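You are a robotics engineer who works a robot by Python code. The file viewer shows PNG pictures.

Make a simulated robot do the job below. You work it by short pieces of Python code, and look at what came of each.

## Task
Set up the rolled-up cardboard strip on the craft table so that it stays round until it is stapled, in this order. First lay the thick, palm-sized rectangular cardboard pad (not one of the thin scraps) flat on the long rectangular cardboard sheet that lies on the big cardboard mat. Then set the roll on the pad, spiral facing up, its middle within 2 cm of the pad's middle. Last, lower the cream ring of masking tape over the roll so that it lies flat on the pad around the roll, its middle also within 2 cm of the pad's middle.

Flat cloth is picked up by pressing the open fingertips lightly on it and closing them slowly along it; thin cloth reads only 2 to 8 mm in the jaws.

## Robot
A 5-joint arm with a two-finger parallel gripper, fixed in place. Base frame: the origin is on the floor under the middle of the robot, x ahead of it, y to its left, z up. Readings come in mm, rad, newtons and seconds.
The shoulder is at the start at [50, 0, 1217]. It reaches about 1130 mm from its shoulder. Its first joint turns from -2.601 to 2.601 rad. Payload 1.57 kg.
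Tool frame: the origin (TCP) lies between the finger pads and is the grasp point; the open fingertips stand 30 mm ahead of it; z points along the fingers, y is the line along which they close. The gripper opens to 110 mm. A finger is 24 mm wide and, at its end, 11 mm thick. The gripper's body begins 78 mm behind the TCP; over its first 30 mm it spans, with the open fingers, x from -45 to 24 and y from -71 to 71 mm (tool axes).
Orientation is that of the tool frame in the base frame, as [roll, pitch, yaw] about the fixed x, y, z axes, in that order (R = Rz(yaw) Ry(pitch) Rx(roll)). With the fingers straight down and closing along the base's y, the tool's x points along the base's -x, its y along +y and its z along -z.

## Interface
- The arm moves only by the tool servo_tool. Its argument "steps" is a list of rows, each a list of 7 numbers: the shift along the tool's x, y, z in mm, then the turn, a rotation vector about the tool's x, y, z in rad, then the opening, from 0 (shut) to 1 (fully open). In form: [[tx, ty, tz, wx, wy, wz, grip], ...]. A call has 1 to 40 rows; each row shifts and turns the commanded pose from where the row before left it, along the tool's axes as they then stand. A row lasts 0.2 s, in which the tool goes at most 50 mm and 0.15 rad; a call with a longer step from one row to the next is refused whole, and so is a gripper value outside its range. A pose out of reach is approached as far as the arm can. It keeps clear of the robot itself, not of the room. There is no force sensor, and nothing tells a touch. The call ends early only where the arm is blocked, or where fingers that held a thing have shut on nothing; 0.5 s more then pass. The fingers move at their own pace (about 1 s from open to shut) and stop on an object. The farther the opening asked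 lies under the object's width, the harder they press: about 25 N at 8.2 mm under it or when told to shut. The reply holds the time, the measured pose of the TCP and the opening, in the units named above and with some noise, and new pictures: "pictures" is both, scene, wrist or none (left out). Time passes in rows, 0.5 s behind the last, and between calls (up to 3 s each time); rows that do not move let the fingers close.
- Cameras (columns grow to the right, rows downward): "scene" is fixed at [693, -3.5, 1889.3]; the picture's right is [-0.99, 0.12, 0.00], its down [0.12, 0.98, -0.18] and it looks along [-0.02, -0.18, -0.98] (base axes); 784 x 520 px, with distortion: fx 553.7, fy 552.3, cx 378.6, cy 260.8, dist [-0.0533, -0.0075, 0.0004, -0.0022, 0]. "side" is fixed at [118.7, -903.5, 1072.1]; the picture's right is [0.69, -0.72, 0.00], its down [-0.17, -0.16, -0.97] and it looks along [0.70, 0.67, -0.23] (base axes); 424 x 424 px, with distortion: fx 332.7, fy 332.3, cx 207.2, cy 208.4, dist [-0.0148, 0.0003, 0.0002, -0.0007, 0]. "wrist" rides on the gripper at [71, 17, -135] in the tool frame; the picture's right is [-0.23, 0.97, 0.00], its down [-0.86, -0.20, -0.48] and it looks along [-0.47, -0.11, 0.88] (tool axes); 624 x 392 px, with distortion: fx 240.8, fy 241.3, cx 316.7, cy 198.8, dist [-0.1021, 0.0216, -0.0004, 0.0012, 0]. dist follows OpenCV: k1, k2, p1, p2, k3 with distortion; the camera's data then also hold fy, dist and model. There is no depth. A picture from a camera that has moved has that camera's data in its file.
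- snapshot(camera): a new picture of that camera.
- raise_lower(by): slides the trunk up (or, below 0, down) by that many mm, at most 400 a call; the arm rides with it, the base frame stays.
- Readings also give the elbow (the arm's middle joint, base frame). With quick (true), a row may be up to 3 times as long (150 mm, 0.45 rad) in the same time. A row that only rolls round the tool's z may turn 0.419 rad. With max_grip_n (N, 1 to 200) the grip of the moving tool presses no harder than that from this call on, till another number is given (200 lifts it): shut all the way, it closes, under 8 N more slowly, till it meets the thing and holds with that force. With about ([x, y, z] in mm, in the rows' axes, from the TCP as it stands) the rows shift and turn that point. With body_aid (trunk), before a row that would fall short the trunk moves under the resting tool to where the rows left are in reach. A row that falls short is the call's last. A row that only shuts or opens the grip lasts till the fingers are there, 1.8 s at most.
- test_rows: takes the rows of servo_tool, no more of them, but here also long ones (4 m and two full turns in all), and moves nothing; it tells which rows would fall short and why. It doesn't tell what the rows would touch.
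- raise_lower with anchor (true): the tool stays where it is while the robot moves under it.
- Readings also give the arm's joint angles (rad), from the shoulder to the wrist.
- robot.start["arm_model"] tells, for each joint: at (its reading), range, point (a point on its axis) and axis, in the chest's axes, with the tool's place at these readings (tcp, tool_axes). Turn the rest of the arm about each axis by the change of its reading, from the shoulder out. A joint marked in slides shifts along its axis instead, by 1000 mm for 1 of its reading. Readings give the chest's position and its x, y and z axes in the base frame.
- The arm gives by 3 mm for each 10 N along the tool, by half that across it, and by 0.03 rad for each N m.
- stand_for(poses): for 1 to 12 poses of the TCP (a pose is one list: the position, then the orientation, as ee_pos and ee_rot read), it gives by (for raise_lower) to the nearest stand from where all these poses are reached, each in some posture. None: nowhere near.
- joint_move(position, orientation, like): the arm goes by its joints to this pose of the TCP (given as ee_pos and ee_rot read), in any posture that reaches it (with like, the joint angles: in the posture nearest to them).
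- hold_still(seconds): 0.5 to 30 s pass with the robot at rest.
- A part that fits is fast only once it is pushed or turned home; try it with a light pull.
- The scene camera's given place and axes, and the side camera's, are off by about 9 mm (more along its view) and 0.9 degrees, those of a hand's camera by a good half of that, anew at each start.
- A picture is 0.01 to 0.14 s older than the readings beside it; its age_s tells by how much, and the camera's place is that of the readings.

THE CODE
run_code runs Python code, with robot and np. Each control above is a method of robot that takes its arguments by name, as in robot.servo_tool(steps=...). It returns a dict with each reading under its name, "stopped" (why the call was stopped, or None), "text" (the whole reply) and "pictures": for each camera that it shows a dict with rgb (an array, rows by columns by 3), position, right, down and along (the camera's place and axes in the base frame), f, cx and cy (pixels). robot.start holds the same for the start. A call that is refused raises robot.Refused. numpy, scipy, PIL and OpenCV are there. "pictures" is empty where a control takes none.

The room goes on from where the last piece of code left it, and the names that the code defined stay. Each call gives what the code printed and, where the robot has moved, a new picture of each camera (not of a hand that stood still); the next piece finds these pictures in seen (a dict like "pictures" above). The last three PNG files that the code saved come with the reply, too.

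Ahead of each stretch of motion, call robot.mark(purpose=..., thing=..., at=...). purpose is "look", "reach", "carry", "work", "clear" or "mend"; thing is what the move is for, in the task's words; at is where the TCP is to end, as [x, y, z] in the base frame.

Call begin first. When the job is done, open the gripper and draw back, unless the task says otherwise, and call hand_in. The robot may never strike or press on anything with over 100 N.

Request:
begin()

```text
The code runs in /workdir/runs/start0.
clock: 0.0
ee_pos: [730.2, 364.4, 978.4]
ee_rot: [-3.141, 0.0, 3.14]
gripper_width: 110.0
joint angles: [-0.49, 0.0, 0.0, 0.251, 0.0, -1.571, 0.49]
elbow: [643.2, 313.4, 1217.8]
trunk travel left (down, up): [-712.0, 258.0]
chest position: [0.3, -0.9, 1217.9]
chest axes: [[1.0, 0.0, 0.0001], [0.0, 1.0, 0.0], [-0.0001, 0.0, 1.0]]
at 0 s; pictures: scene, wrist, side
```

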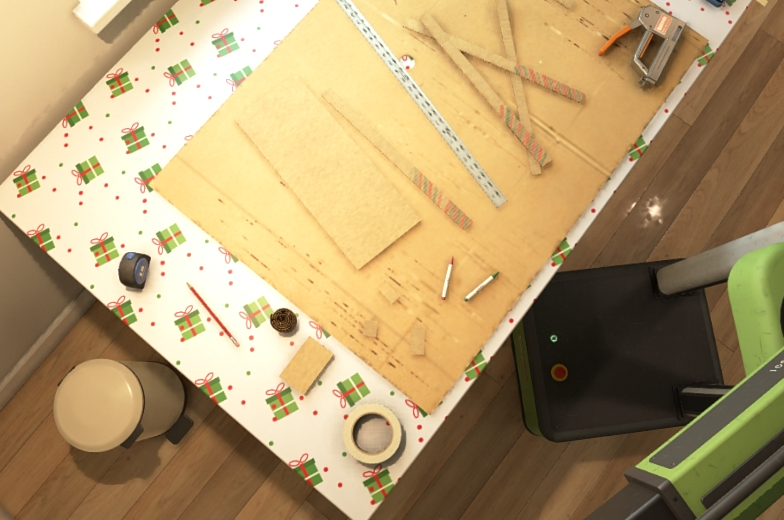

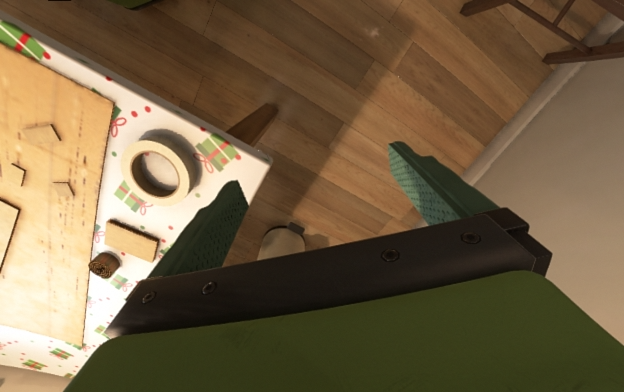

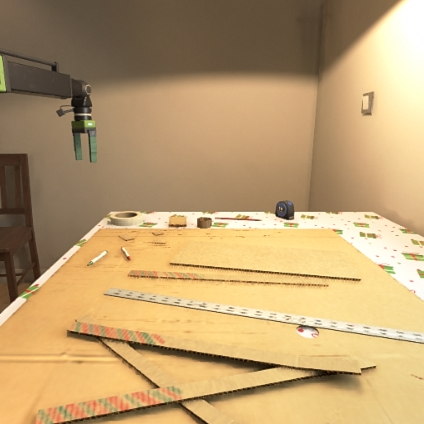

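```python
import cv2, json
from PIL import Image
s=robot.start
for k,v in s.items():
    if k!='pictures': print(k, v)
for n,p in s['pictures'].items():
    print(n,{k:v for k,v in p.items() if k!='rgb'})
def crop(p,box,z,name):
    im=Image.fromarray(p['rgb'] if isinstance(p,dict) else p).crop(box)
    im=im.resize((im.width*z,im.height*z),Image.BICUBIC); im.save(name)
P0=s['pictures']
crop(P0['scene'],(240,280,440,490),5,'a.png')
crop(P0['wrist'],(60,110,230,300),5,'b.png')
crop(P0['side'],(90,190,250,290),6,'c.png')
```

```text
stopped None
text clock: 0.0
ee_pos: [730.2, 364.4, 978.4]
ee_rot: [-3.141, 0.0, 3.14]
gripper_width: 110.0
joint angles: [-0.49, 0.0, 0.0, 0.251, 0.0, -1.571, 0.49]
elbow: [643.2, 313.4, 1217.8]
trunk travel left (down, up): [-712.0, 258.0]
chest position: [0.3, -0.9, 1217.9]
chest axes: [[1.0, 0.0, 0.0001], [0.0, 1.0, 0.0], [-0.0001, 0.0, 1.0]]
clock 0.0
ee_pos [730.2, 364.4, 978.4]
ee_rot [-3.141, 0.0, 3.14]
gripper_width 110.0
joint angles [-0.49, 0.0, 0.0, 0.251, 0.0, -1.571, 0.49]
elbow [643.2, 313.4, 1217.8]
trunk travel left (down, up) [-712.0, 258.0]
chest position [0.3, -0.9, 1217.9]
chest axes [[1.0, 0.0, 0.0001], [0.0, 1.0, 0.0], [-0.0001, 0.0, 1.0]]
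arm_model {'at': [-0.49114, 0.0, 0.0, 0.25185, 0.00035, -1.57062, 0.49079], 'range': [[-2.56563, 2.56563], [0.0, 0.0], [0.0, 0.0], [0.0, 0.38397], [-2.86234, 2.86234], [-2.00713, 2.00713], [-3.00197, 3.00197]], 'point': [[50.1, 0.0, -109.9], [50.1, -0.1, 0.1], [402.8, 188.6, 0.1], [642.6, 316.8, 0.1], [642.6, 316.8, 0.1], [730.8, 363.9, 0.1], [730.8, 364.0, -64.9]], 'axis': [[-0.0001, 0.0, -1.0], [0.0, 0.0, 0.0], [0.0, 0.0, 0.0], [0.8818, 0.4716, 0.0], [0.8818, 0.4716, 0.0], [0.4716, -0.8818, -0.0004], [-0.0001, 0.0004, -1.0]], 'slides': [False, False, False, True, False, False, False], 'tcp': [730.8, 364.0, -237.9], 'tool_axes': [[-1.0, -0.0003, 0.0001], [-0.0003, 1.0, 0.0004], [-0.0001, 0.0004, -1.0]]}
scene {'position': array([ 693. ,   -3.5, 1889.3]), 'right': array([-0.9924,  0.123 ,  0.    ]), 'down': array([ 0.1209,  0.9757, -0.183 ]), 'along': array([-0.0225, -0.1816, -0.9831]), 'f': 553.7, 'cx': 378.6, 'cy': 260.8, 'fy': 552.3, 'dist': array([-0.0533, -0.0075,  0.0004, -0.0022,  0.    ]), 'model': 'radial', 'age_s': 0.043}
wrist {'position': array([ 659.3,  380.2, 1112.7]), 'right': array([0.2267, 0.974 , 0.0014]), 'down': array([ 0.8548, -0.1996,  0.4789]), 'along': array([ 0.4667, -0.1073, -0.8779]), 'f': 240.8, 'cx': 316.7, 'cy': 198.8, 'fy': 241.3, 'dist': array([-0.1021,  0.0216, -0.0004,  0.0012,  0.    ]), 'model': 'radial', 'age_s': 0.017}
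side {'position': array([ 118.7, -903.5, 1072.1]), 'right': array([ 0.6921, -0.7218,  0.    ]), 'down': array([-0.1651, -0.1583, -0.9735]), 'along': array([ 0.7027,  0.6737, -0.2287]), 'f': 332.7, 'cx': 207.2, 'cy': 208.4, 'fy': 332.3, 'dist': array([-0.0148,  0.0003,  0.0002, -0.0007,  0.    ]), 'model': 'radial', 'age_s': 0.048}
at 0 s; pictures: a.png, b.png, c.png
```

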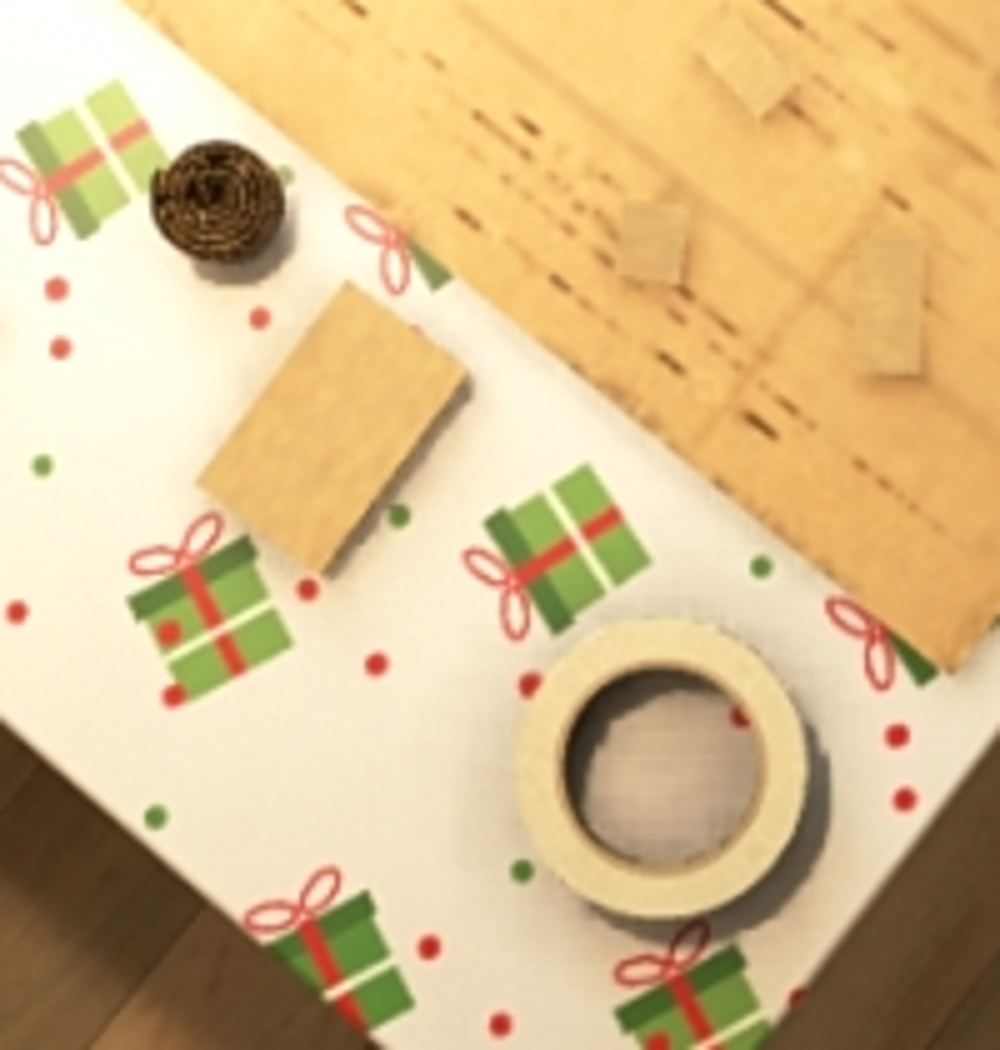

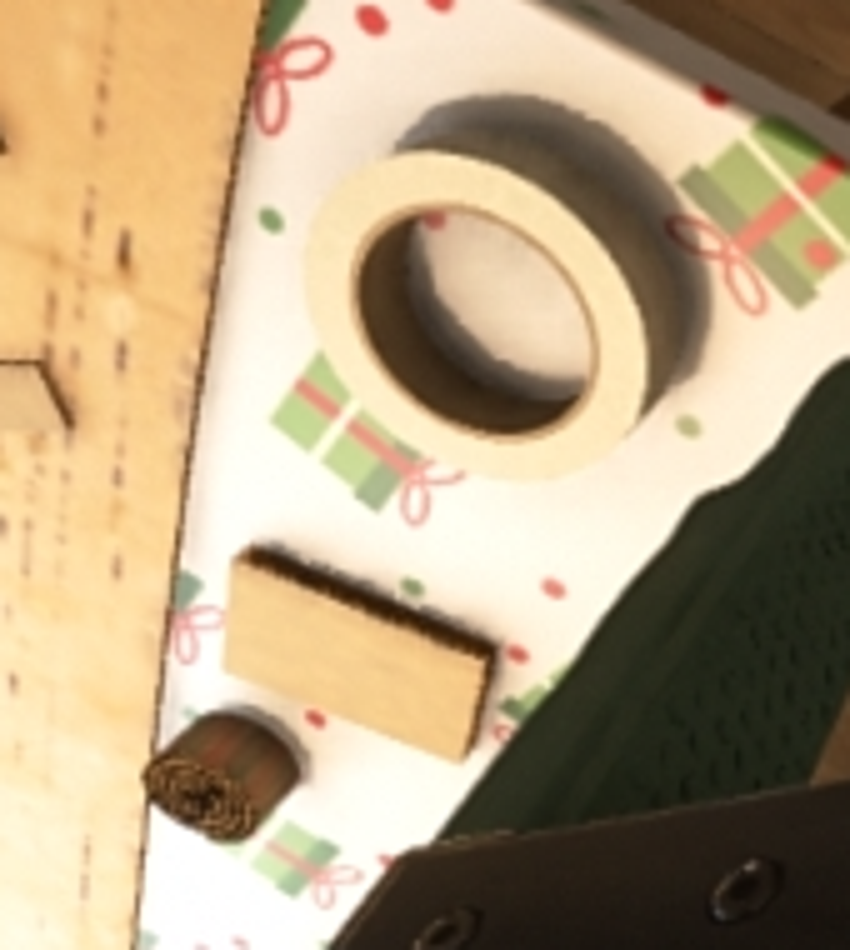

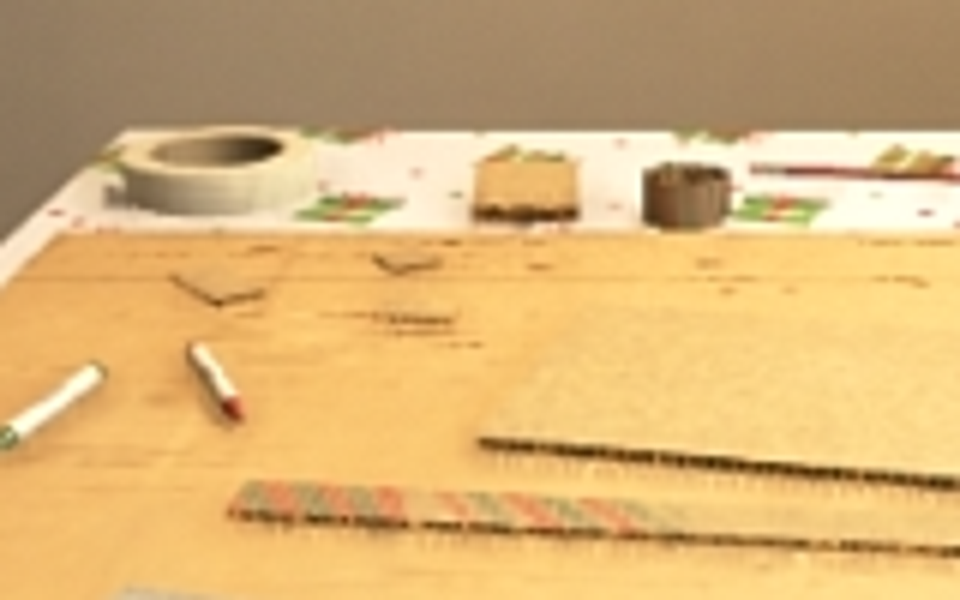

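```python
from scipy.spatial.transform import Rotation as Rot
from scipy.optimize import least_squares
def Kd(p): return np.array([[p['f'],0,p['cx']],[0,p['fy'],p['cy']],[0,0,1.]]),np.array(p['dist'],float)
def Rc(p): 
    R=np.array([p['right'],p['down'],p['along']],float).T
    u,_,vt=np.linalg.svd(R); return u@vt
def ray(p,uv):
    K,d=Kd(p)
    x=cv2.undistortPointsIter(np.array([[uv]],float),K,d,None,None,(cv2.TERM_CRITERIA_COUNT|cv2.TERM_CRITERIA_EPS,100,1e-9))[0,0]
    r=Rc(p)@np.array([x[0],x[1],1.]); return np.array(p['position'],float),r/np.linalg.norm(r)
def onz(p,uv,z):
    o,r=ray(p,uv); return o+r*(z-o[2])/r[2]
def proj(p,X):
    K,d=Kd(p); X=np.atleast_2d(np.array(X,float))
    Y=(X-np.array(p['position']))@Rc(p)
    return cv2.projectPoints(Y,np.zeros(3),np.zeros(3),K,d)[0][:,0]
def tri(obs):
    A=np.zeros((3,3));b=np.zeros(3);rs=[]
    for p,uv in obs:
        o,r=ray(p,uv);M=np.eye(3)-np.outer(r,r);A+=M;b+=M@o;rs.append((o,M))
    X=np.linalg.solve(A,b)
    return X.round(1),[round(float(np.linalg.norm(M@(X-o))),1) for o,M in rs]
def cz(box,z): return lambda x,y:(box[0]+(x+.5)/z-.5,box[1]+(y+.5)/z-.5)
A=cz((240,280),5);B=cz((60,110),5);C=cz((90,190),6)
S,W,D=P0['scene'],P0['wrist'],P0['side']
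pts={'ringtop':[(S,A(663,768)),(W,B(477,318)),(D,C(217,150))],
'rolltop':[(S,A(217,203)),(W,B(200,798)),(D,C(686,171))],
'pad1':[(S,A(349,282)),(W,B(222,671)),(D,C(578,205))],
'pad2':[(S,A(469,372)),(W,B(233,560)),(D,C(474,205))],
'pad3':[(S,A(319,575)),(W,B(490,657)),(D,C(480,158))],
'pad4':[(S,A(197,484)),(W,B(465,762)),(D,C(576,158))],
'g1':[(S,A(761,567)),(W,B(271,219))],
'g2':[(S,A(522,871)),(W,B(688,426))],
'r1':[(S,A(376,664)),(W,B(553,588))],
'r2':[(S,A(308,589)),(W,B(517,653))],
'r3':[(S,A(260,318)),(W,B(316,718))],
'g3':[(S,A(399,516)),(W,B(412,586))],
'matcorner':[(S,A(950,673)),(W,(113,101)),(D,C(57,235))],
'tabcorner':[(W,(270,164)),(D,C(125,130))],
}
for k,o in pts.items(): print(k,tri(o), tri(o[:2]))
print(robot.test_rows(steps=[[0,0,50,0,0,0,1],[0,0,100,0,0,0,1],[0,-400,0,0,0,0,1]])['text'])
crop(S,(200,50,460,300),4,'a.png')
```

```text
ringtop (array([734.4, 113.3, 783.2]), [19.1, 5.0, 17.7]) (array([724.8, 125.4, 806.3]), [4.1, 4.1])
rolltop (array([ 887.5, -126.4,  782.7]), [21.4, 6.1, 17.7]) (array([ 874.5, -107.5,  801.5]), [6.0, 6.0])
pad1 (array([839.8, -89.4, 766.9]), [21.0, 7.1, 16.8]) (array([828.2, -71.5, 788.1]), [6.5, 6.5])
pad2 (array([796.2, -48.2, 767.6]), [21.8, 6.0, 18.3]) (array([785.1, -30.9, 789.2]), [6.6, 6.6])
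pad3 (array([862.1,  25.2, 766.9]), [19.5, 2.9, 18.1]) (array([848.8,  39.5, 785.5]), [3.5, 3.5])
pad4 (array([906.3, -15.7, 766.6]), [18.8, 4.1, 16.4]) (array([ 8.928e+02, -8.000e-01,  7.852e+02]), [3.6, 3.6])
g1 (array([681.4,  57.1, 783.1]), [7.1, 7.1]) (array([681.4,  57.1, 783.1]), [7.1, 7.1])
g2 (array([781.2, 159. , 786.9]), [1.8, 1.8]) (array([781.2, 159. , 786.9]), [1.8, 1.8])
r1 (array([830. ,  75.9, 780.7]), [2.6, 2.6]) (array([830. ,  75.9, 780.7]), [2.6, 2.6])
r2 (array([853.9,  44.4, 778.8]), [2.9, 2.9]) (array([853.9,  44.4, 778.8]), [2.9, 2.9])
r3 (array([864.9, -62.5, 776.2]), [5.1, 5.1]) (array([864.9, -62.5, 776.2]), [5.1, 5.1])
g3 (array([816.9,  21. , 779.2]), [4.2, 4.2]) (array([816.9,  21. , 779.2]), [4.2, 4.2])
matcorner (array([619.4,  93.2, 762.1]), [20.4, 7.0, 17.2]) (array([614.9, 105. , 787. ]), [8.0, 8.0])
tabcorner (array([779. , 275.1, 753.6]), [6.8, 6.8]) (array([779. , 275.1, 753.6]), [6.8, 6.8])
would fall short: row 1, 2, 3 (row 1: the arm can't take that pose from this posture; short by 50.0 mm and 0.0 rad; the last pose is in reach with the trunk moved by -150.0 mm; with body_aid the robot looks for a place from which the rows are in reach)
at 0 s; pictures: scene, wrist, side, a.png
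```

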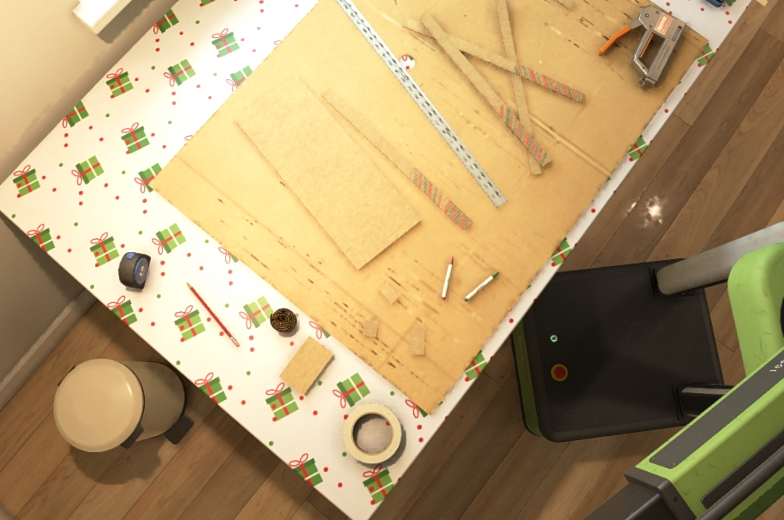

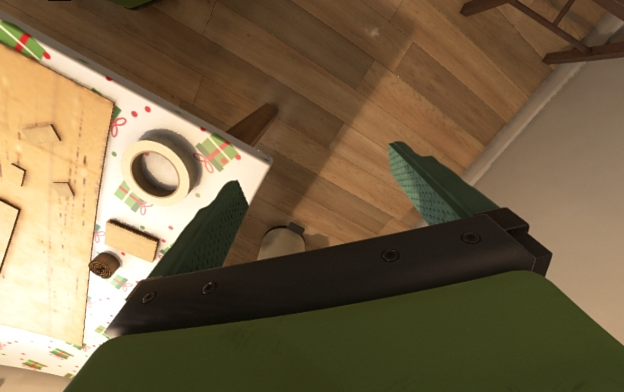

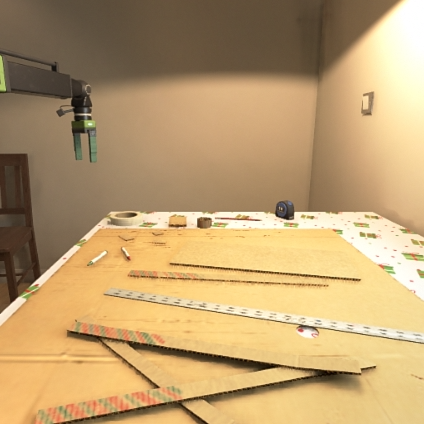

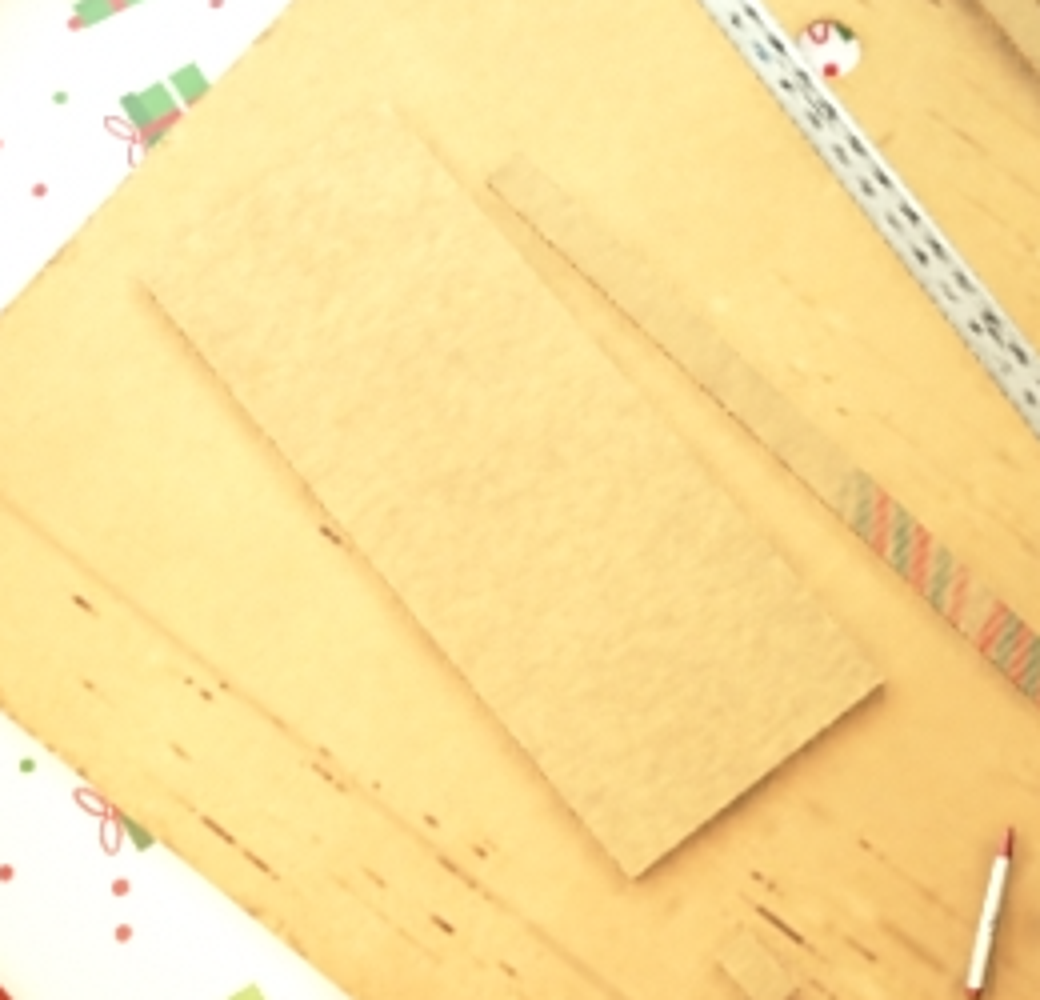

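```python
def snapavg(cam,n=4):
    acc=[];pos=[]
    for i in range(n):
        r=robot.snapshot(camera=cam);p=r['pictures'][cam];acc.append(p['rgb'].astype(float));pos.append((p,r))
    q=dict(p);q['rgb']=np.mean(acc,0).round().astype(np.uint8)
    for k in('position','right','down','along'): q[k]=np.mean([a[k] for a,_ in pos],0)
    q['raw']=[r for _,r in pos]
    return q
S=snapavg('scene');D=snapavg('side');W=snapavg('wrist',6)
print([ (r.get('ee_pos'),r.get('ee_rot'),r['pictures']['wrist']['position'],r['pictures']['wrist']['along']) for r in W['raw']]);print(W['raw'][0]['text'])
crop(D,(50,70,120,175),9,'a.png')
crop(W,(130,120,560,320),3,'b.png')
crop(W,(0,0,300,392),3,'c.png')
```

```text
[(None, None, array([ 659.3,  380.2, 1112.7]), array([ 0.4667, -0.1073, -0.8779])), (None, None, array([ 659.3,  380.2, 1112.7]), array([ 0.4667, -0.1073, -0.8779])), (None, None, array([ 659.3,  380.2, 1112.7]), array([ 0.4667, -0.1073, -0.8779])), (None, None, array([ 659.3,  380.2, 1112.7]), array([ 0.4667, -0.1073, -0.8779])), (None, None, array([ 659.3,  380.2, 1112.7]), array([ 0.4667, -0.1073, -0.8779])), (None, None, array([ 659.3,  380.2, 1112.7]), array([ 0.4667, -0.1073, -0.8779]))]
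taken
at 0 s; pictures: a.png, b.png, c.png
```

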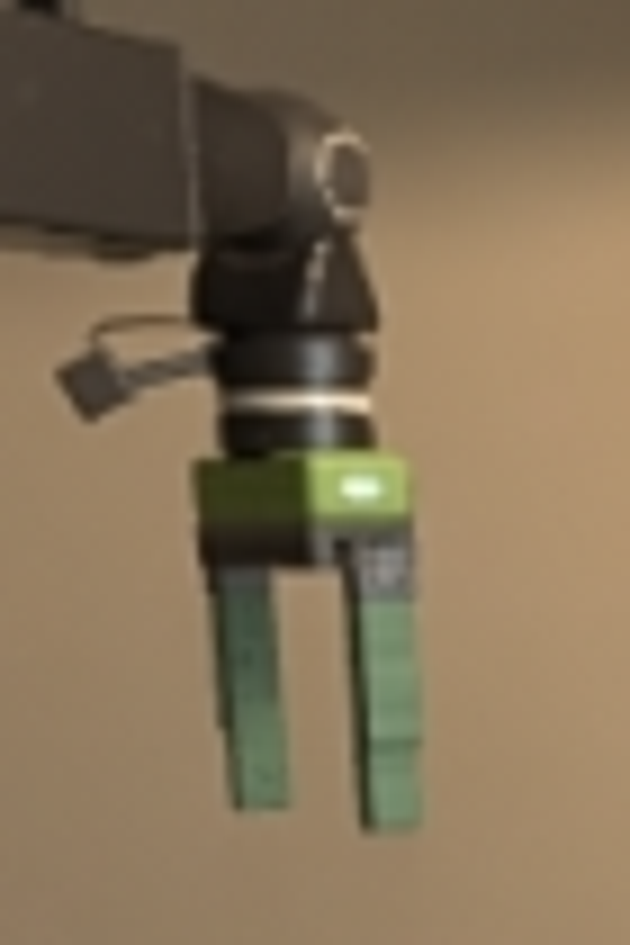

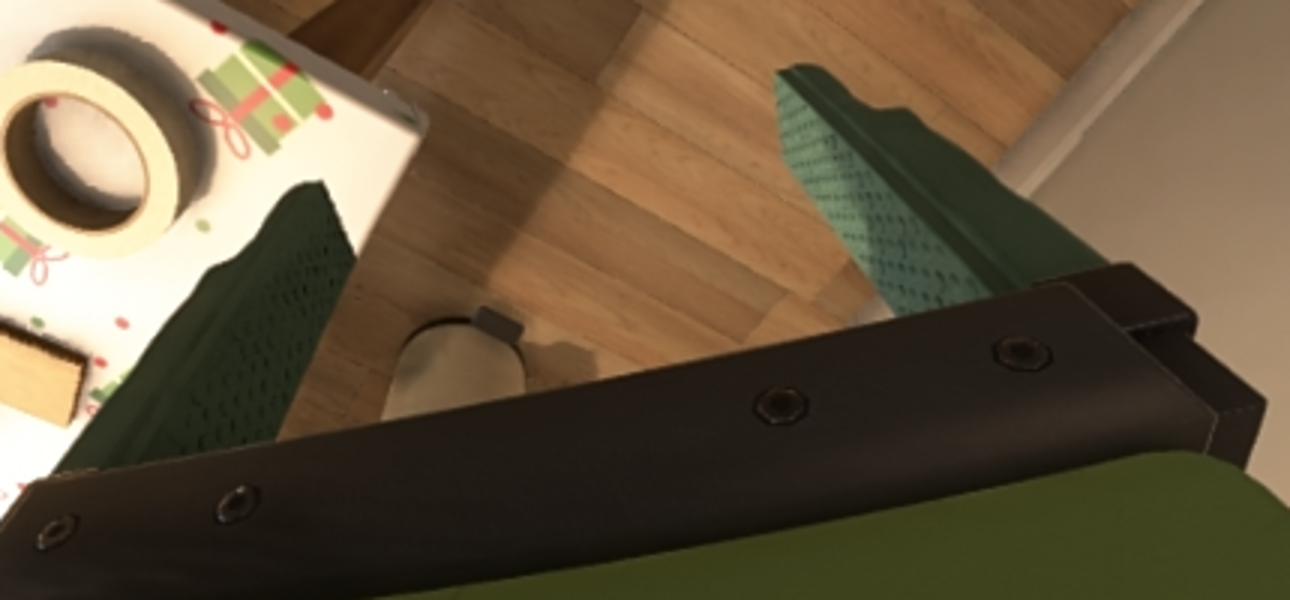

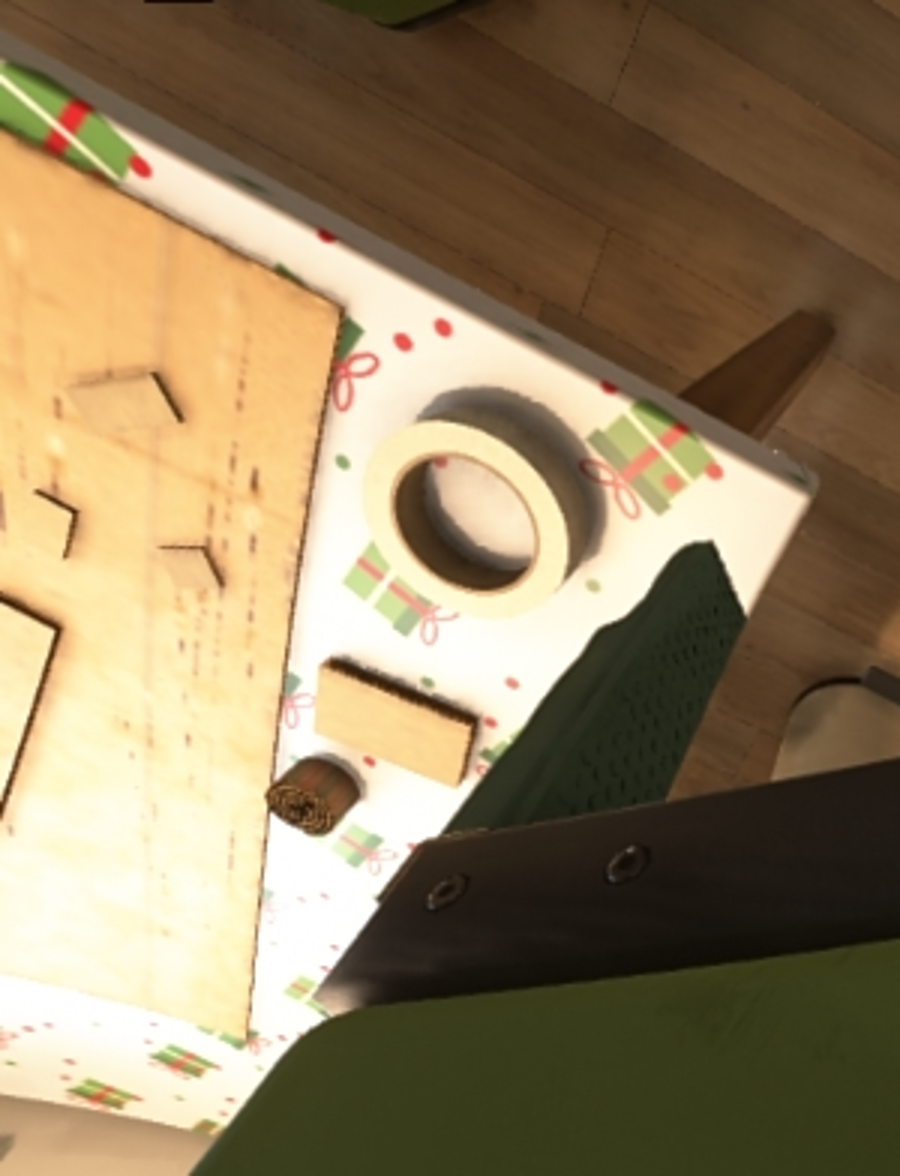

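```python
def Rt(r): return Rot.from_euler('xyz',r['ee_rot']).as_matrix()
cur=robot.start
R0=Rt(cur);t0=np.array(cur['ee_pos'])
camT=R0.T@(W['position']-t0);camR=R0.T@Rc(W);print(camT,camR)
tips=np.array([[12,-55,30],[-12,-55,30],[12,55,30],[-12,55,30],[12,-66,30],[-12,-66,30],[12,66,30]],float)
X=tips@R0.T+t0
print(proj(W,X));print(proj(D,X))
E=cz((130,120),3);F=cz((50,70),9)
print([E(322,180),E(357,258),E(777,71),E(780,158)])
print([F(240,810),F(291,808),F(368,833),F(421,830)])
crop(D,(0,190,424,424),3,'a.png')
crop(S,(0,0,784,520),2,'b.png')
crop(W,(210,125,430,220),6,'c.png')
```

```text
[  70.925074     15.60746474 -134.30927341] [[-0.22510763 -0.85518551 -0.4668879 ]
 [ 0.97433186 -0.19856018 -0.10607202]
 [-0.00199409 -0.47878137  0.8779319 ]]
[[242.51904758 179.81010333]
 [253.42800066 206.67206459]
 [389.5215621  147.48470766]
 [392.36302516 177.98042288]
 [229.19611151 182.87882151]
 [240.71726782 209.31418451]
 [404.92825668 144.25712141]]
[[ 86.38174506 163.74353553]
 [ 92.25646628 163.29930956]
 [ 73.48153687 161.93906236]
 [ 79.18860928 161.54042242]
 [ 87.75633605 163.93590505]
 [ 93.64776475 163.48667301]
 [ 72.27047779 161.76974085]]
[(237.0, 179.66666666666666), (248.66666666666669, 205.66666666666669), (388.6666666666667, 143.33333333333334), (389.6666666666667, 172.33333333333334)]
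[(76.22222222222223, 159.55555555555554), (81.88888888888889, 159.33333333333331), (90.44444444444444, 162.11111111111111), (96.33333333333334, 161.77777777777777)]
at 0 s; pictures: a.png, b.png, c.png
```

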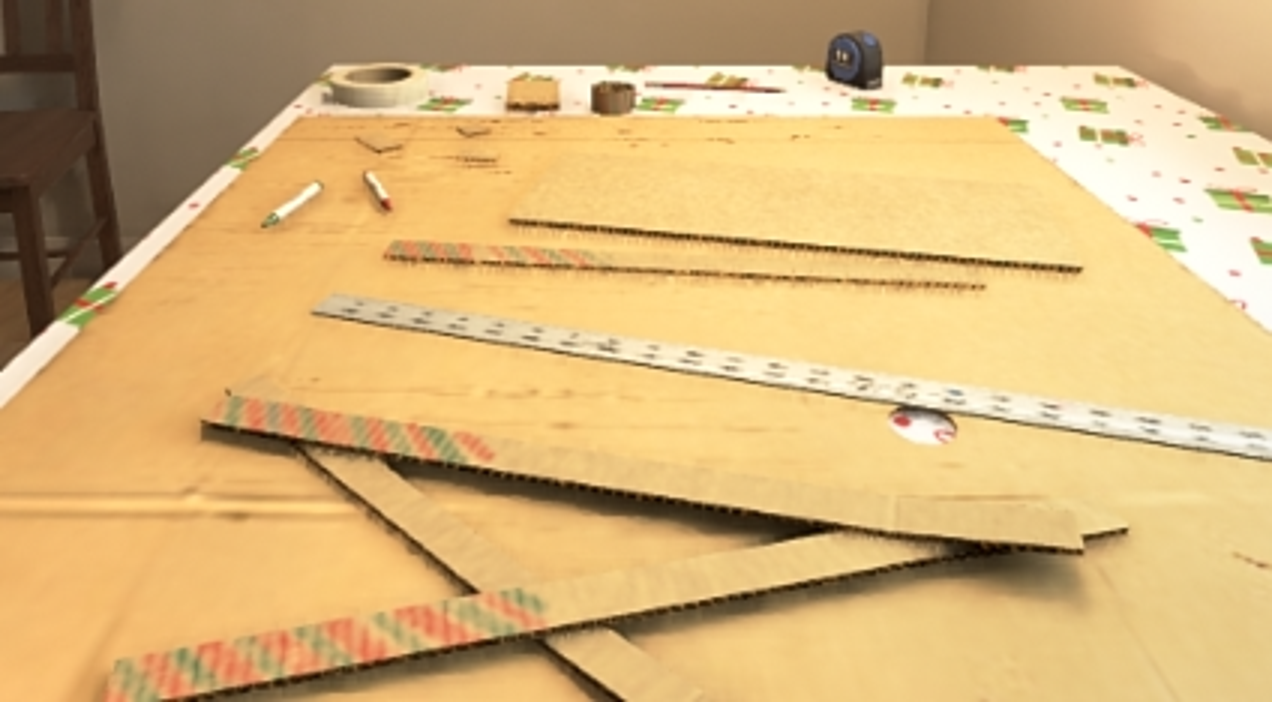

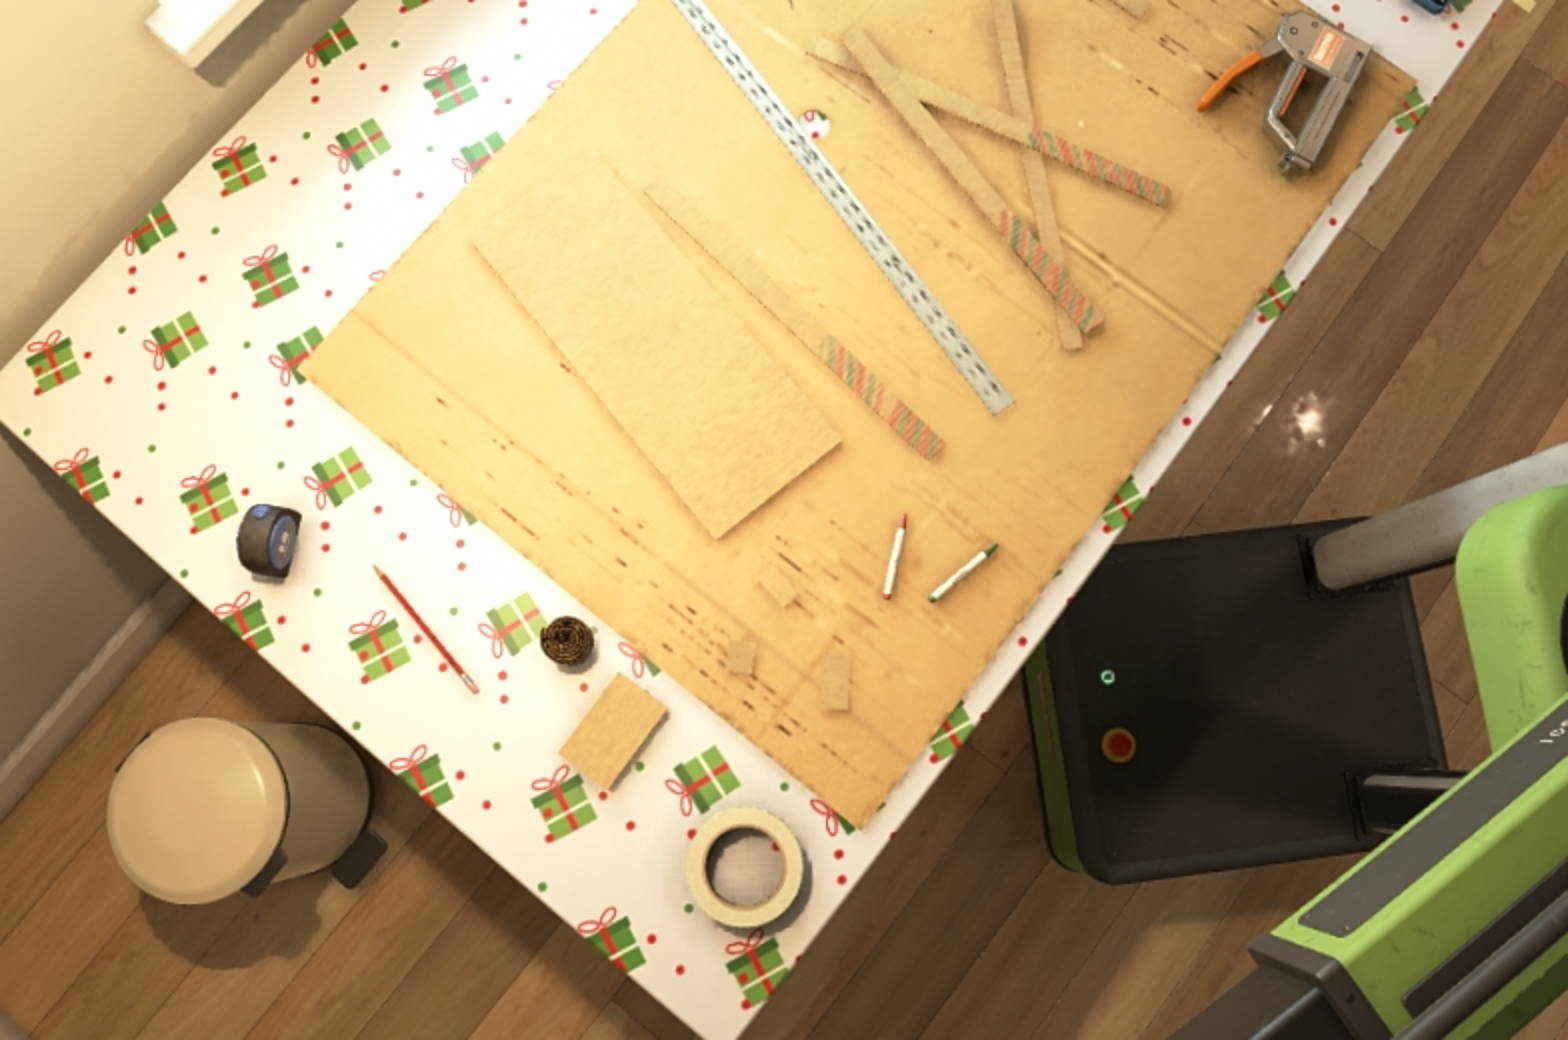

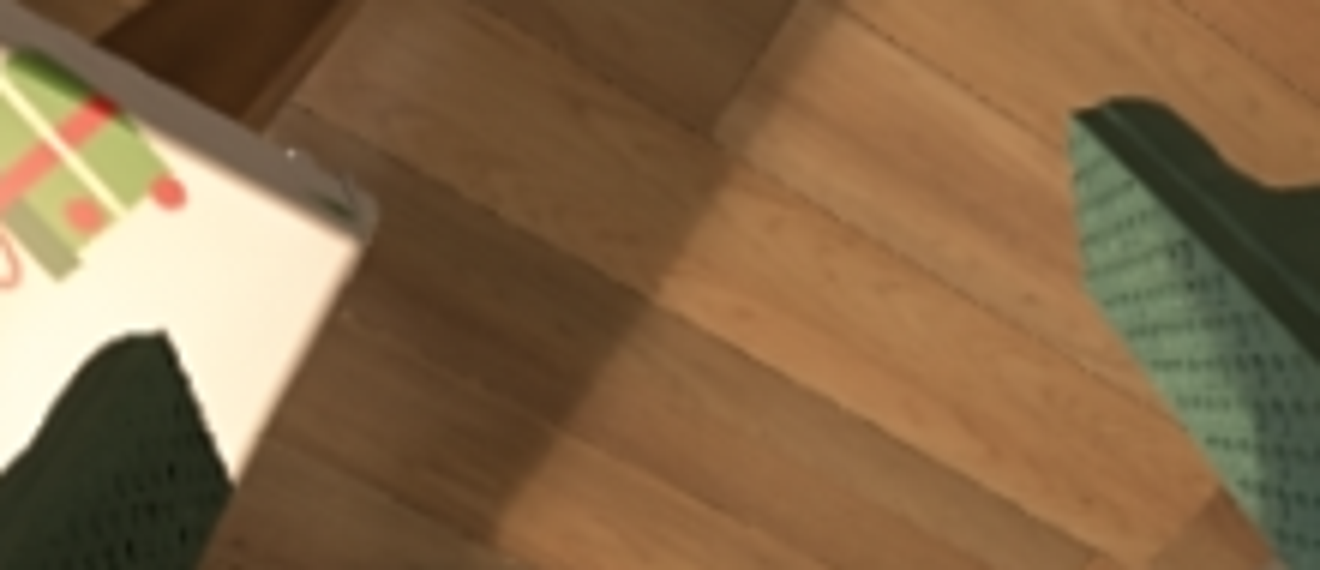

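```python
G=cz((0,190),3);H=cz((0,0),2);I=cz((0,0),3);J=cz((210,125),6)
camT=np.array([71,16.6,-134.8])
views={'S':S,'D':D,'W0':W}
# name -> (group, {view:uv})
L={}
def add(n,g,**o):
    if n not in L: L[n]=(g,{})
    L[n][1].update(o)
add('ringtop',None,S=A(663,768),W0=B(477,320),D=C(217,150))
add('rolltop',None,S=A(217,203),W0=B(200,798),D=C(686,171))
add('pad1','pad',S=A(349,282),W0=B(222,671),D=C(578,205))
add('pad2','pad',S=A(469,372),W0=B(233,560),D=C(474,205))
add('pad3','pad',S=A(319,575),W0=B(490,657),D=C(480,158))
add('pad4','pad',S=A(197,484),W0=B(465,762),D=C(576,158))
add('g1','tab',S=A(761,567),W0=B(271,219))
add('g2','tab',S=A(522,871),W0=B(688,426))
add('r1','tab',S=A(376,664),W0=B(553,588),D=C(417,173))
add('r2','tab',S=A(308,589),W0=B(517,653))
add('r3','tab',S=A(260,318),W0=B(316,718),D=C(623,193))
add('g3','tab',S=A(399,516),W0=B(412,586),D=C(457,194))
add('r4','tab',S=A(897,736),W0=B(372,20),D=C(56,213))
add('r5','tab',S=A(904,800),W0=I(443,328))
add('mat1','mat',S=A(950,673),W0=I(341,310),D=C(57,235))
add('mat2','mat',S=H(299,371),W0=I(246,1044),D=G(993,117))
add('sh1','sheet',S=H(717,539),W0=I(57,629))
add('sh2','sheet',S=H(842,441),D=G(510,218))
add('sh3','sheet',S=H(594,150),D=G(1082,266))
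add('hole','tab',S=H(815,135),D=G(903,421))
add('rul1',None,S=H(996,415),D=G(332,293))
add('rul2',None,S=H(1015,402),D=G(312,311))
add('st1',None,S=H(1103,322),D=G(202,421))
add('st2',None,S=H(944,444),D=G(385,255))
add('r6','tab',S=H(1022,641),D=G(194,205))
add('tc','tab',W0=J(358,243),D=C(127,130))
fixed=[('W0',[12,-55,30],J(164,331)),('W0',[12,55,30],J(1071,111)),('W0',[-12,55,30],J(1082,285)),('W0',[-12,-55,30],J(233,487))]
fixedD=[(R0@np.array(a)+t0,uv) for a,uv in [([12,55,30],F(243,811)),([-12,55,30],F(291,808)),([12,-66,30],F(372,833)),([-12,-66,30],F(421,830))]]
fixedS=[]
def adj(p,e):
    q=dict(p);R=Rc(p);q['position']=np.array(p['position'])+R@e[:3];R2=R@Rot.from_rotvec(e[3:]).as_matrix()
    q['right'],q['down'],q['along']=R2.T;return q
def pj(p,X):
    R=np.array([p['right'],p['down'],p['along']]).T
    Y=(np.atleast_2d(X)-p['position'])@R;x=Y[:,0]/Y[:,2];y=Y[:,1]/Y[:,2];k1,k2,p1,p2,k3=p['dist'];r=x*x+y*y;f=1+k1*r+k2*r*r
    return np.c_[p['f']*(x*f+2*p1*x*y+p2*(r+2*x*x))+p['cx'],p['fy']*(y*f+p1*(r+2*y*y)+2*p2*x*y)+p['cy']]
def BA(verbose=True):
    names=[n for n in L if len(L[n][1])>=2];groups=sorted({L[n][0] for n in names if L[n][0]});wv=[v for v in views if v[0]=='W']
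    X0=np.array([tri([(views[v],uv) for v,uv in L[n][1].items()])[0] for n in names])
    g0=[np.mean([X0[i,2] for i,n in enumerate(names) if L[n][0]==g]) for g in groups]
    nc=18+6*len(wv)
    x0=np.r_[np.zeros(nc),g0,X0.ravel()]
    ob={v:([i for i,n in enumerate(names) if v in L[n][1]],np.array([L[n][1][v] for n in names if v in L[n][1]])) for v in views}
    gi=[(i,groups.index(L[n][0])) for i,n in enumerate(names) if L[n][0]];gi=np.array(gi)
    Wt=dict(W);Wt['position']=camT;Wt['right'],Wt['down'],Wt['along']=camR.T
    def cams(x):
        c={'S':adj(S,x[:6]),'D':adj(D,x[6:12]),'T':adj(Wt,x[12:18])}
        for j,v in enumerate(wv): c[v]=adj(views[v],x[12:18]+x[18+6*j:24+6*j])
        return c
    def f(x):
        c=cams(x);g=x[nc:nc+len(groups)];X=x[nc+len(groups):].reshape(-1,3)
        r=[x[:6]/[5,5,8,.009,.009,.009],x[6:12]/[5,5,8,.009,.009,.009],x[12:18]/[3,3,4,.006,.006,.006],(x[18:nc].reshape(-1,6)/[.5,.5,.5,.001,.001,.001]).ravel()]
        for v,(idx,uv) in ob.items():
            if idx: r.append(((pj(c[v],X[idx])-uv)/.4).ravel())
        r.append((X[gi[:,0],2]-g[gi[:,1]])/.2)
        r.append(((pj(c['T'],np.array([a for _,a,_ in fixed],float))-np.array([u for _,_,u in fixed]))/.8).ravel())
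        r.append(((pj(c['D'],np.array([a for a,_ in fixedD]))-np.array([u for _,u in fixedD]))/.6).ravel())
        if fixedS: r.append(((pj(c['S'],np.array([a for a,_ in fixedS]))-np.array([u for _,u in fixedS]))/.6).ravel())
        return np.concatenate(r)
    sol=least_squares(f,x0,loss='soft_l1',f_scale=2,x_scale='jac',max_nfev=60)
    x=sol.x;sd=np.sqrt(np.diag(np.linalg.inv(sol.jac.T@sol.jac)))
    c=cams(x);X=x[nc+len(groups):].reshape(-1,3);sX=sd[nc+len(groups):].reshape(-1,3)
    np.set_printoptions(suppress=True,precision=3,linewidth=150)
    print('cost',sol.cost,'n',len(sol.fun)-len(x));print(x[:nc].reshape(-1,6))
    print({g:(round(x[nc+i],1),round(sd[nc+i],1)) for i,g in enumerate(groups)})
    for i,n in enumerate(names):
        e={v:round(float(np.linalg.norm(pj(c[v],X[i])[0]-uv)),1) for v,uv in L[n][1].items()}
        if verbose or max(e.values())>1.2: print(n,X[i].round(1),sX[i].round(1),e)
    print('tips',(pj(c['T'],np.array([a for _,a,_ in fixed],float))-np.array([u for _,_,u in fixed])).round(1).tolist())
    return c,dict(zip(names,X)),dict(zip(groups,x[nc:]))
CAM,PT,ZG=BA()
```

```text
cost 68.82638131000476 n 82
[[-0.129 -3.482 14.565  0.013 -0.021 -0.014]
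 [-4.764 -1.25   1.26  -0.007 -0.005 -0.005]
 [ 0.639  3.131  4.106  0.007  0.005  0.015]
 [ 0.017  0.289 -0.257  0.     0.     0.   ]]
{'mat': (np.float64(750.5), np.float64(1.9)), 'pad': (np.float64(758.2), np.float64(1.7)), 'sheet': (np.float64(756.6), np.float64(1.9)), 'tab': (np.float64(748.0), np.float64(1.7))}
ringtop [736.6 104.5 771.5] [1.3 1.5 1.8] {'S': 0.1, 'W0': 0.2, 'D': 0.3}
rolltop [ 891.1 -131.7  775.1] [2.  2.5 1.8] {'S': 0.2, 'W0': 0.2, 'D': 0.4}
pad1 [843.5 -96.2 758.2] [1.8 2.3 1.7] {'S': 0.2, 'W0': 0.5, 'D': 0.2}
pad2 [799.2 -55.5 758.2] [1.7 2.1 1.7] {'S': 0.4, 'W0': 0.3, 'D': 0.4}
pad3 [864.9  19.1 758.1] [1.7 2.  1.7] {'S': 0.5, 'W0': 1.0, 'D': 0.6}
pad4 [910.  -21.6 758.1] [1.8 2.1 1.7] {'S': 0.4, 'W0': 0.4, 'D': 0.3}
g1 [690.8  33.6 748. ] [1.4 1.8 1.7] {'S': 0.1, 'W0': 0.1}
g2 [796.4 139.8 748. ] [1.3 1.4 1.7] {'S': 0.1, 'W0': 0.1}
r1 [846.2  55.  748. ] [1.6 1.8 1.7] {'S': 0.2, 'W0': 0.2, 'D': 0.3}
r2 [870.7  23.3 748. ] [1.7 1.9 1.7] {'S': 0.2, 'W0': 0.3}
r3 [882.  -86.1 748. ] [1.9 2.4 1.7] {'S': 0.1, 'W0': 0.6, 'D': 2.2}
g3 [832.2  -1.4 748. ] [1.6 2.  1.7] {'S': 0.2, 'W0': 0.2, 'D': 0.1}
r4 [644.7 104.5 748. ] [1.3 1.5 1.7] {'S': 0.1, 'W0': 0.3, 'D': 3.9}
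r5 [645.1 128.7 748. ] [1.3 1.4 1.7] {'S': 0.1, 'W0': 0.1}
mat1 [621.8  82.4 750.4] [1.4 1.6 1.8] {'S': 0.2, 'W0': 0.3, 'D': 0.5}
mat2 [1165.4 -457.2  750.5] [3.5 4.4 1.9] {'S': 0.3, 'W0': 1.3, 'D': 0.6}
sh1 [ 733.  -221.   756.5] [2.1 2.9 1.9] {'S': 0.4, 'W0': 0.3}
sh2 [ 592.6 -311.5  756.6] [2.5 3.2 1.9] {'S': 0.3, 'D': 0.3}
sh3 [ 825.7 -676.8  756.6] [3.4 5.1 1.9] {'S': 0.2, 'D': 0.3}
hole [ 576.6 -671.8  747.9] [3.6 5.  1.7] {'S': 0.5, 'D': 0.5}
rul1 [ 427.1 -322.5  754.3] [2.8 3.3 2. ] {'S': 0.0, 'D': 0.0}
rul2 [ 405.  -334.8  753.7] [2.9 3.3 2. ] {'S': 0.2, 'D': 0.2}
st1 [ 298.1 -412.1  758.3] [3.5 3.7 2. ] {'S': 0.2, 'D': 0.1}
st2 [ 486.1 -296.8  754.7] [2.6 3.1 2. ] {'S': 0.0, 'D': 0.0}
r6 [434.3 -83.9 748. ] [2.2 2.3 1.7] {'S': 0.1, 'D': 0.2}
tc [776.6 279.1 748. ] [1.2 1.  1.7] {'W0': 0.0, 'D': 0.3}
tips [[0.5, -1.6], [-1.5, -0.3], [0.1, 2.0], [0.6, -0.2]]
at 0 s; pictures: none, as the robot has not moved
```

```python
del L['r4'][1]['D']; del L['r3'][1]['D']
def Rdown(phi): # phi: turn about base z from the start orientation
    return Rot.from_euler('z',phi).as_matrix()@np.diag([-1.,1,-1])
def phi_of(r):
    R=Rt(r);return np.arctan2(R[1,1],R[0,1])-np.pi/2 if False else np.arctan2(-R[1,0],-R[0,0])
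def rows_to(xy,phi,g0,g1,n=None,frm=None):
    p0=np.array(cur['ee_pos'][:2]) if frm is None else np.array(frm[0]);a0=phi_of(cur) if frm is None else frm[1]
    d=np.array(xy)-p0;da=phi-a0
    if n is None: n=int(max(2,np.ceil(np.linalg.norm(d)*1.5/45),np.ceil(abs(da)*1.5/.14)))
    u=np.linspace(0,1,n+1);s=3*u**2-2*u**3;rows=[]
    for i in range(n):
        t=Rdown(a0+da*s[i]).T@np.r_[d*(s[i+1]-s[i]),0]
        rows.append([float(t[0]),float(t[1]),0.,0.,0.,float(-da*(s[i+1]-s[i])),float(g1/110)])
    return rows
def show(r):
    global cur
    cur=r;print(r['stopped'],r['ee_pos'],r['ee_rot'],'phi',round(np.degrees(phi_of(r)),2),'w',r['gripper_width'],r['joint angles'],r['chest position'],r['clock'])
padc=np.mean([PT['pad%d'%i] for i in range(1,5)],0)
lv=PT['pad3']+PT['pad4']-PT['pad1']-PT['pad2'];phiP=np.arctan2(lv[1],lv[0]);print(padc,np.degrees(phiP))
rows=rows_to(padc[:2],phiP,110,86)
t=robot.test_rows(steps=rows)['text'];print(t)
if 'would fall short' not in t:
    robot.mark(purpose='reach',thing='thick cardboard pad',at=[float(padc[0]),float(padc[1]),781.])
    show(robot.servo_tool(steps=rows))
```

```text
[854.408 -38.567 758.172] 48.48101139858082
every row is in reach
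None [855.7, -38.8, 978.9] [3.141, -0.003, -2.292] phi 48.68 w 86.2 [0.049, 0.0, 0.0, 0.286, -0.002, -1.571, -0.897] [0.4, -1.0, 1217.9] 3.5
at 4 s; pictures: scene, wrist, side
```

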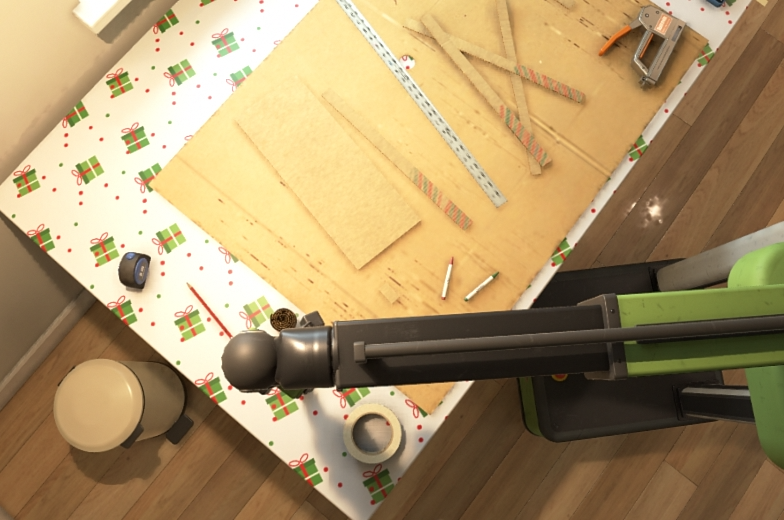

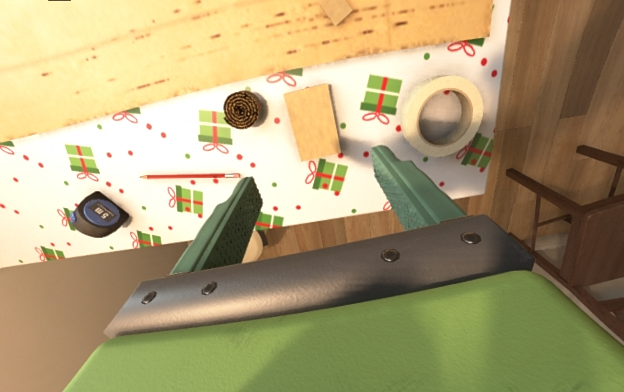

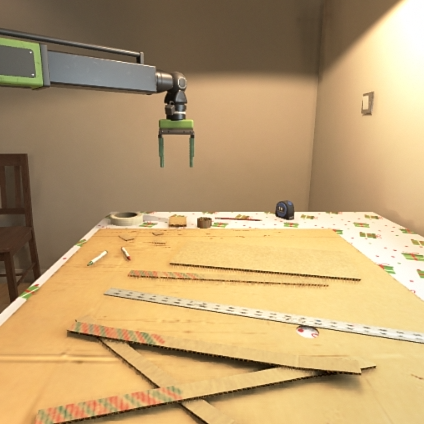

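```python
W1=snapavg('wrist',5);D1=snapavg('side',4);S1=snapavg('scene',2);r1=cur
print(Rt(cur).T@(W1['position']-np.array(cur['ee_pos'])),Rot.from_matrix(Rc(W1)@camR.T).as_euler('xyz'))
views['W1']=W1
e=np.array([0.639,3.131,4.106,0.007,0.005,0.015])
q=adj(W1,e)
for n in PT: print(n,pj(q,PT[n])[0].round(1))
crop(W1,(190,50,370,200),7,'a.png')
crop(W1,(350,20,520,210),6,'b.png')
crop(D1,(150,110,220,235),8,'c.png')
```

```text
[  72.548   16.409 -134.273] [-3.139 -0.002 -2.294]
ringtop [446.3 118.1]
rolltop [243. 111.]
pad1 [285.3  94.5]
pad2 [328.2  84.1]
pad3 [342.5 152.9]
pad4 [303.7 161.6]
g1 [427.5  56.4]
g2 [426.5 159.3]
r1 [367.1 154.2]
r2 [341.7 155.4]
r3 [278.  120.8]
g3 [344.2 125.8]
r4 [484.6  62. ]
r5 [494.6  73.6]
mat1 [488.4  36.1]
mat2 [  4.3 142.5]
sh1 [245.6 -51.2]
sh2 [ 179.2 -599. ]
sh3 [-4788.7 -4305.3]
hole [-271901.5 -474134.6]
rul1 [   662.  -19290.8]
rul2 [  1223.5 -42395.1]
st1 [   699095.  -47939526.9]
st2 [  300.5 -3236.5]
r6 [ 691.1 -615.5]
tc [485.8 194.2]
at 4 s; pictures: a.png, b.png, c.png
```

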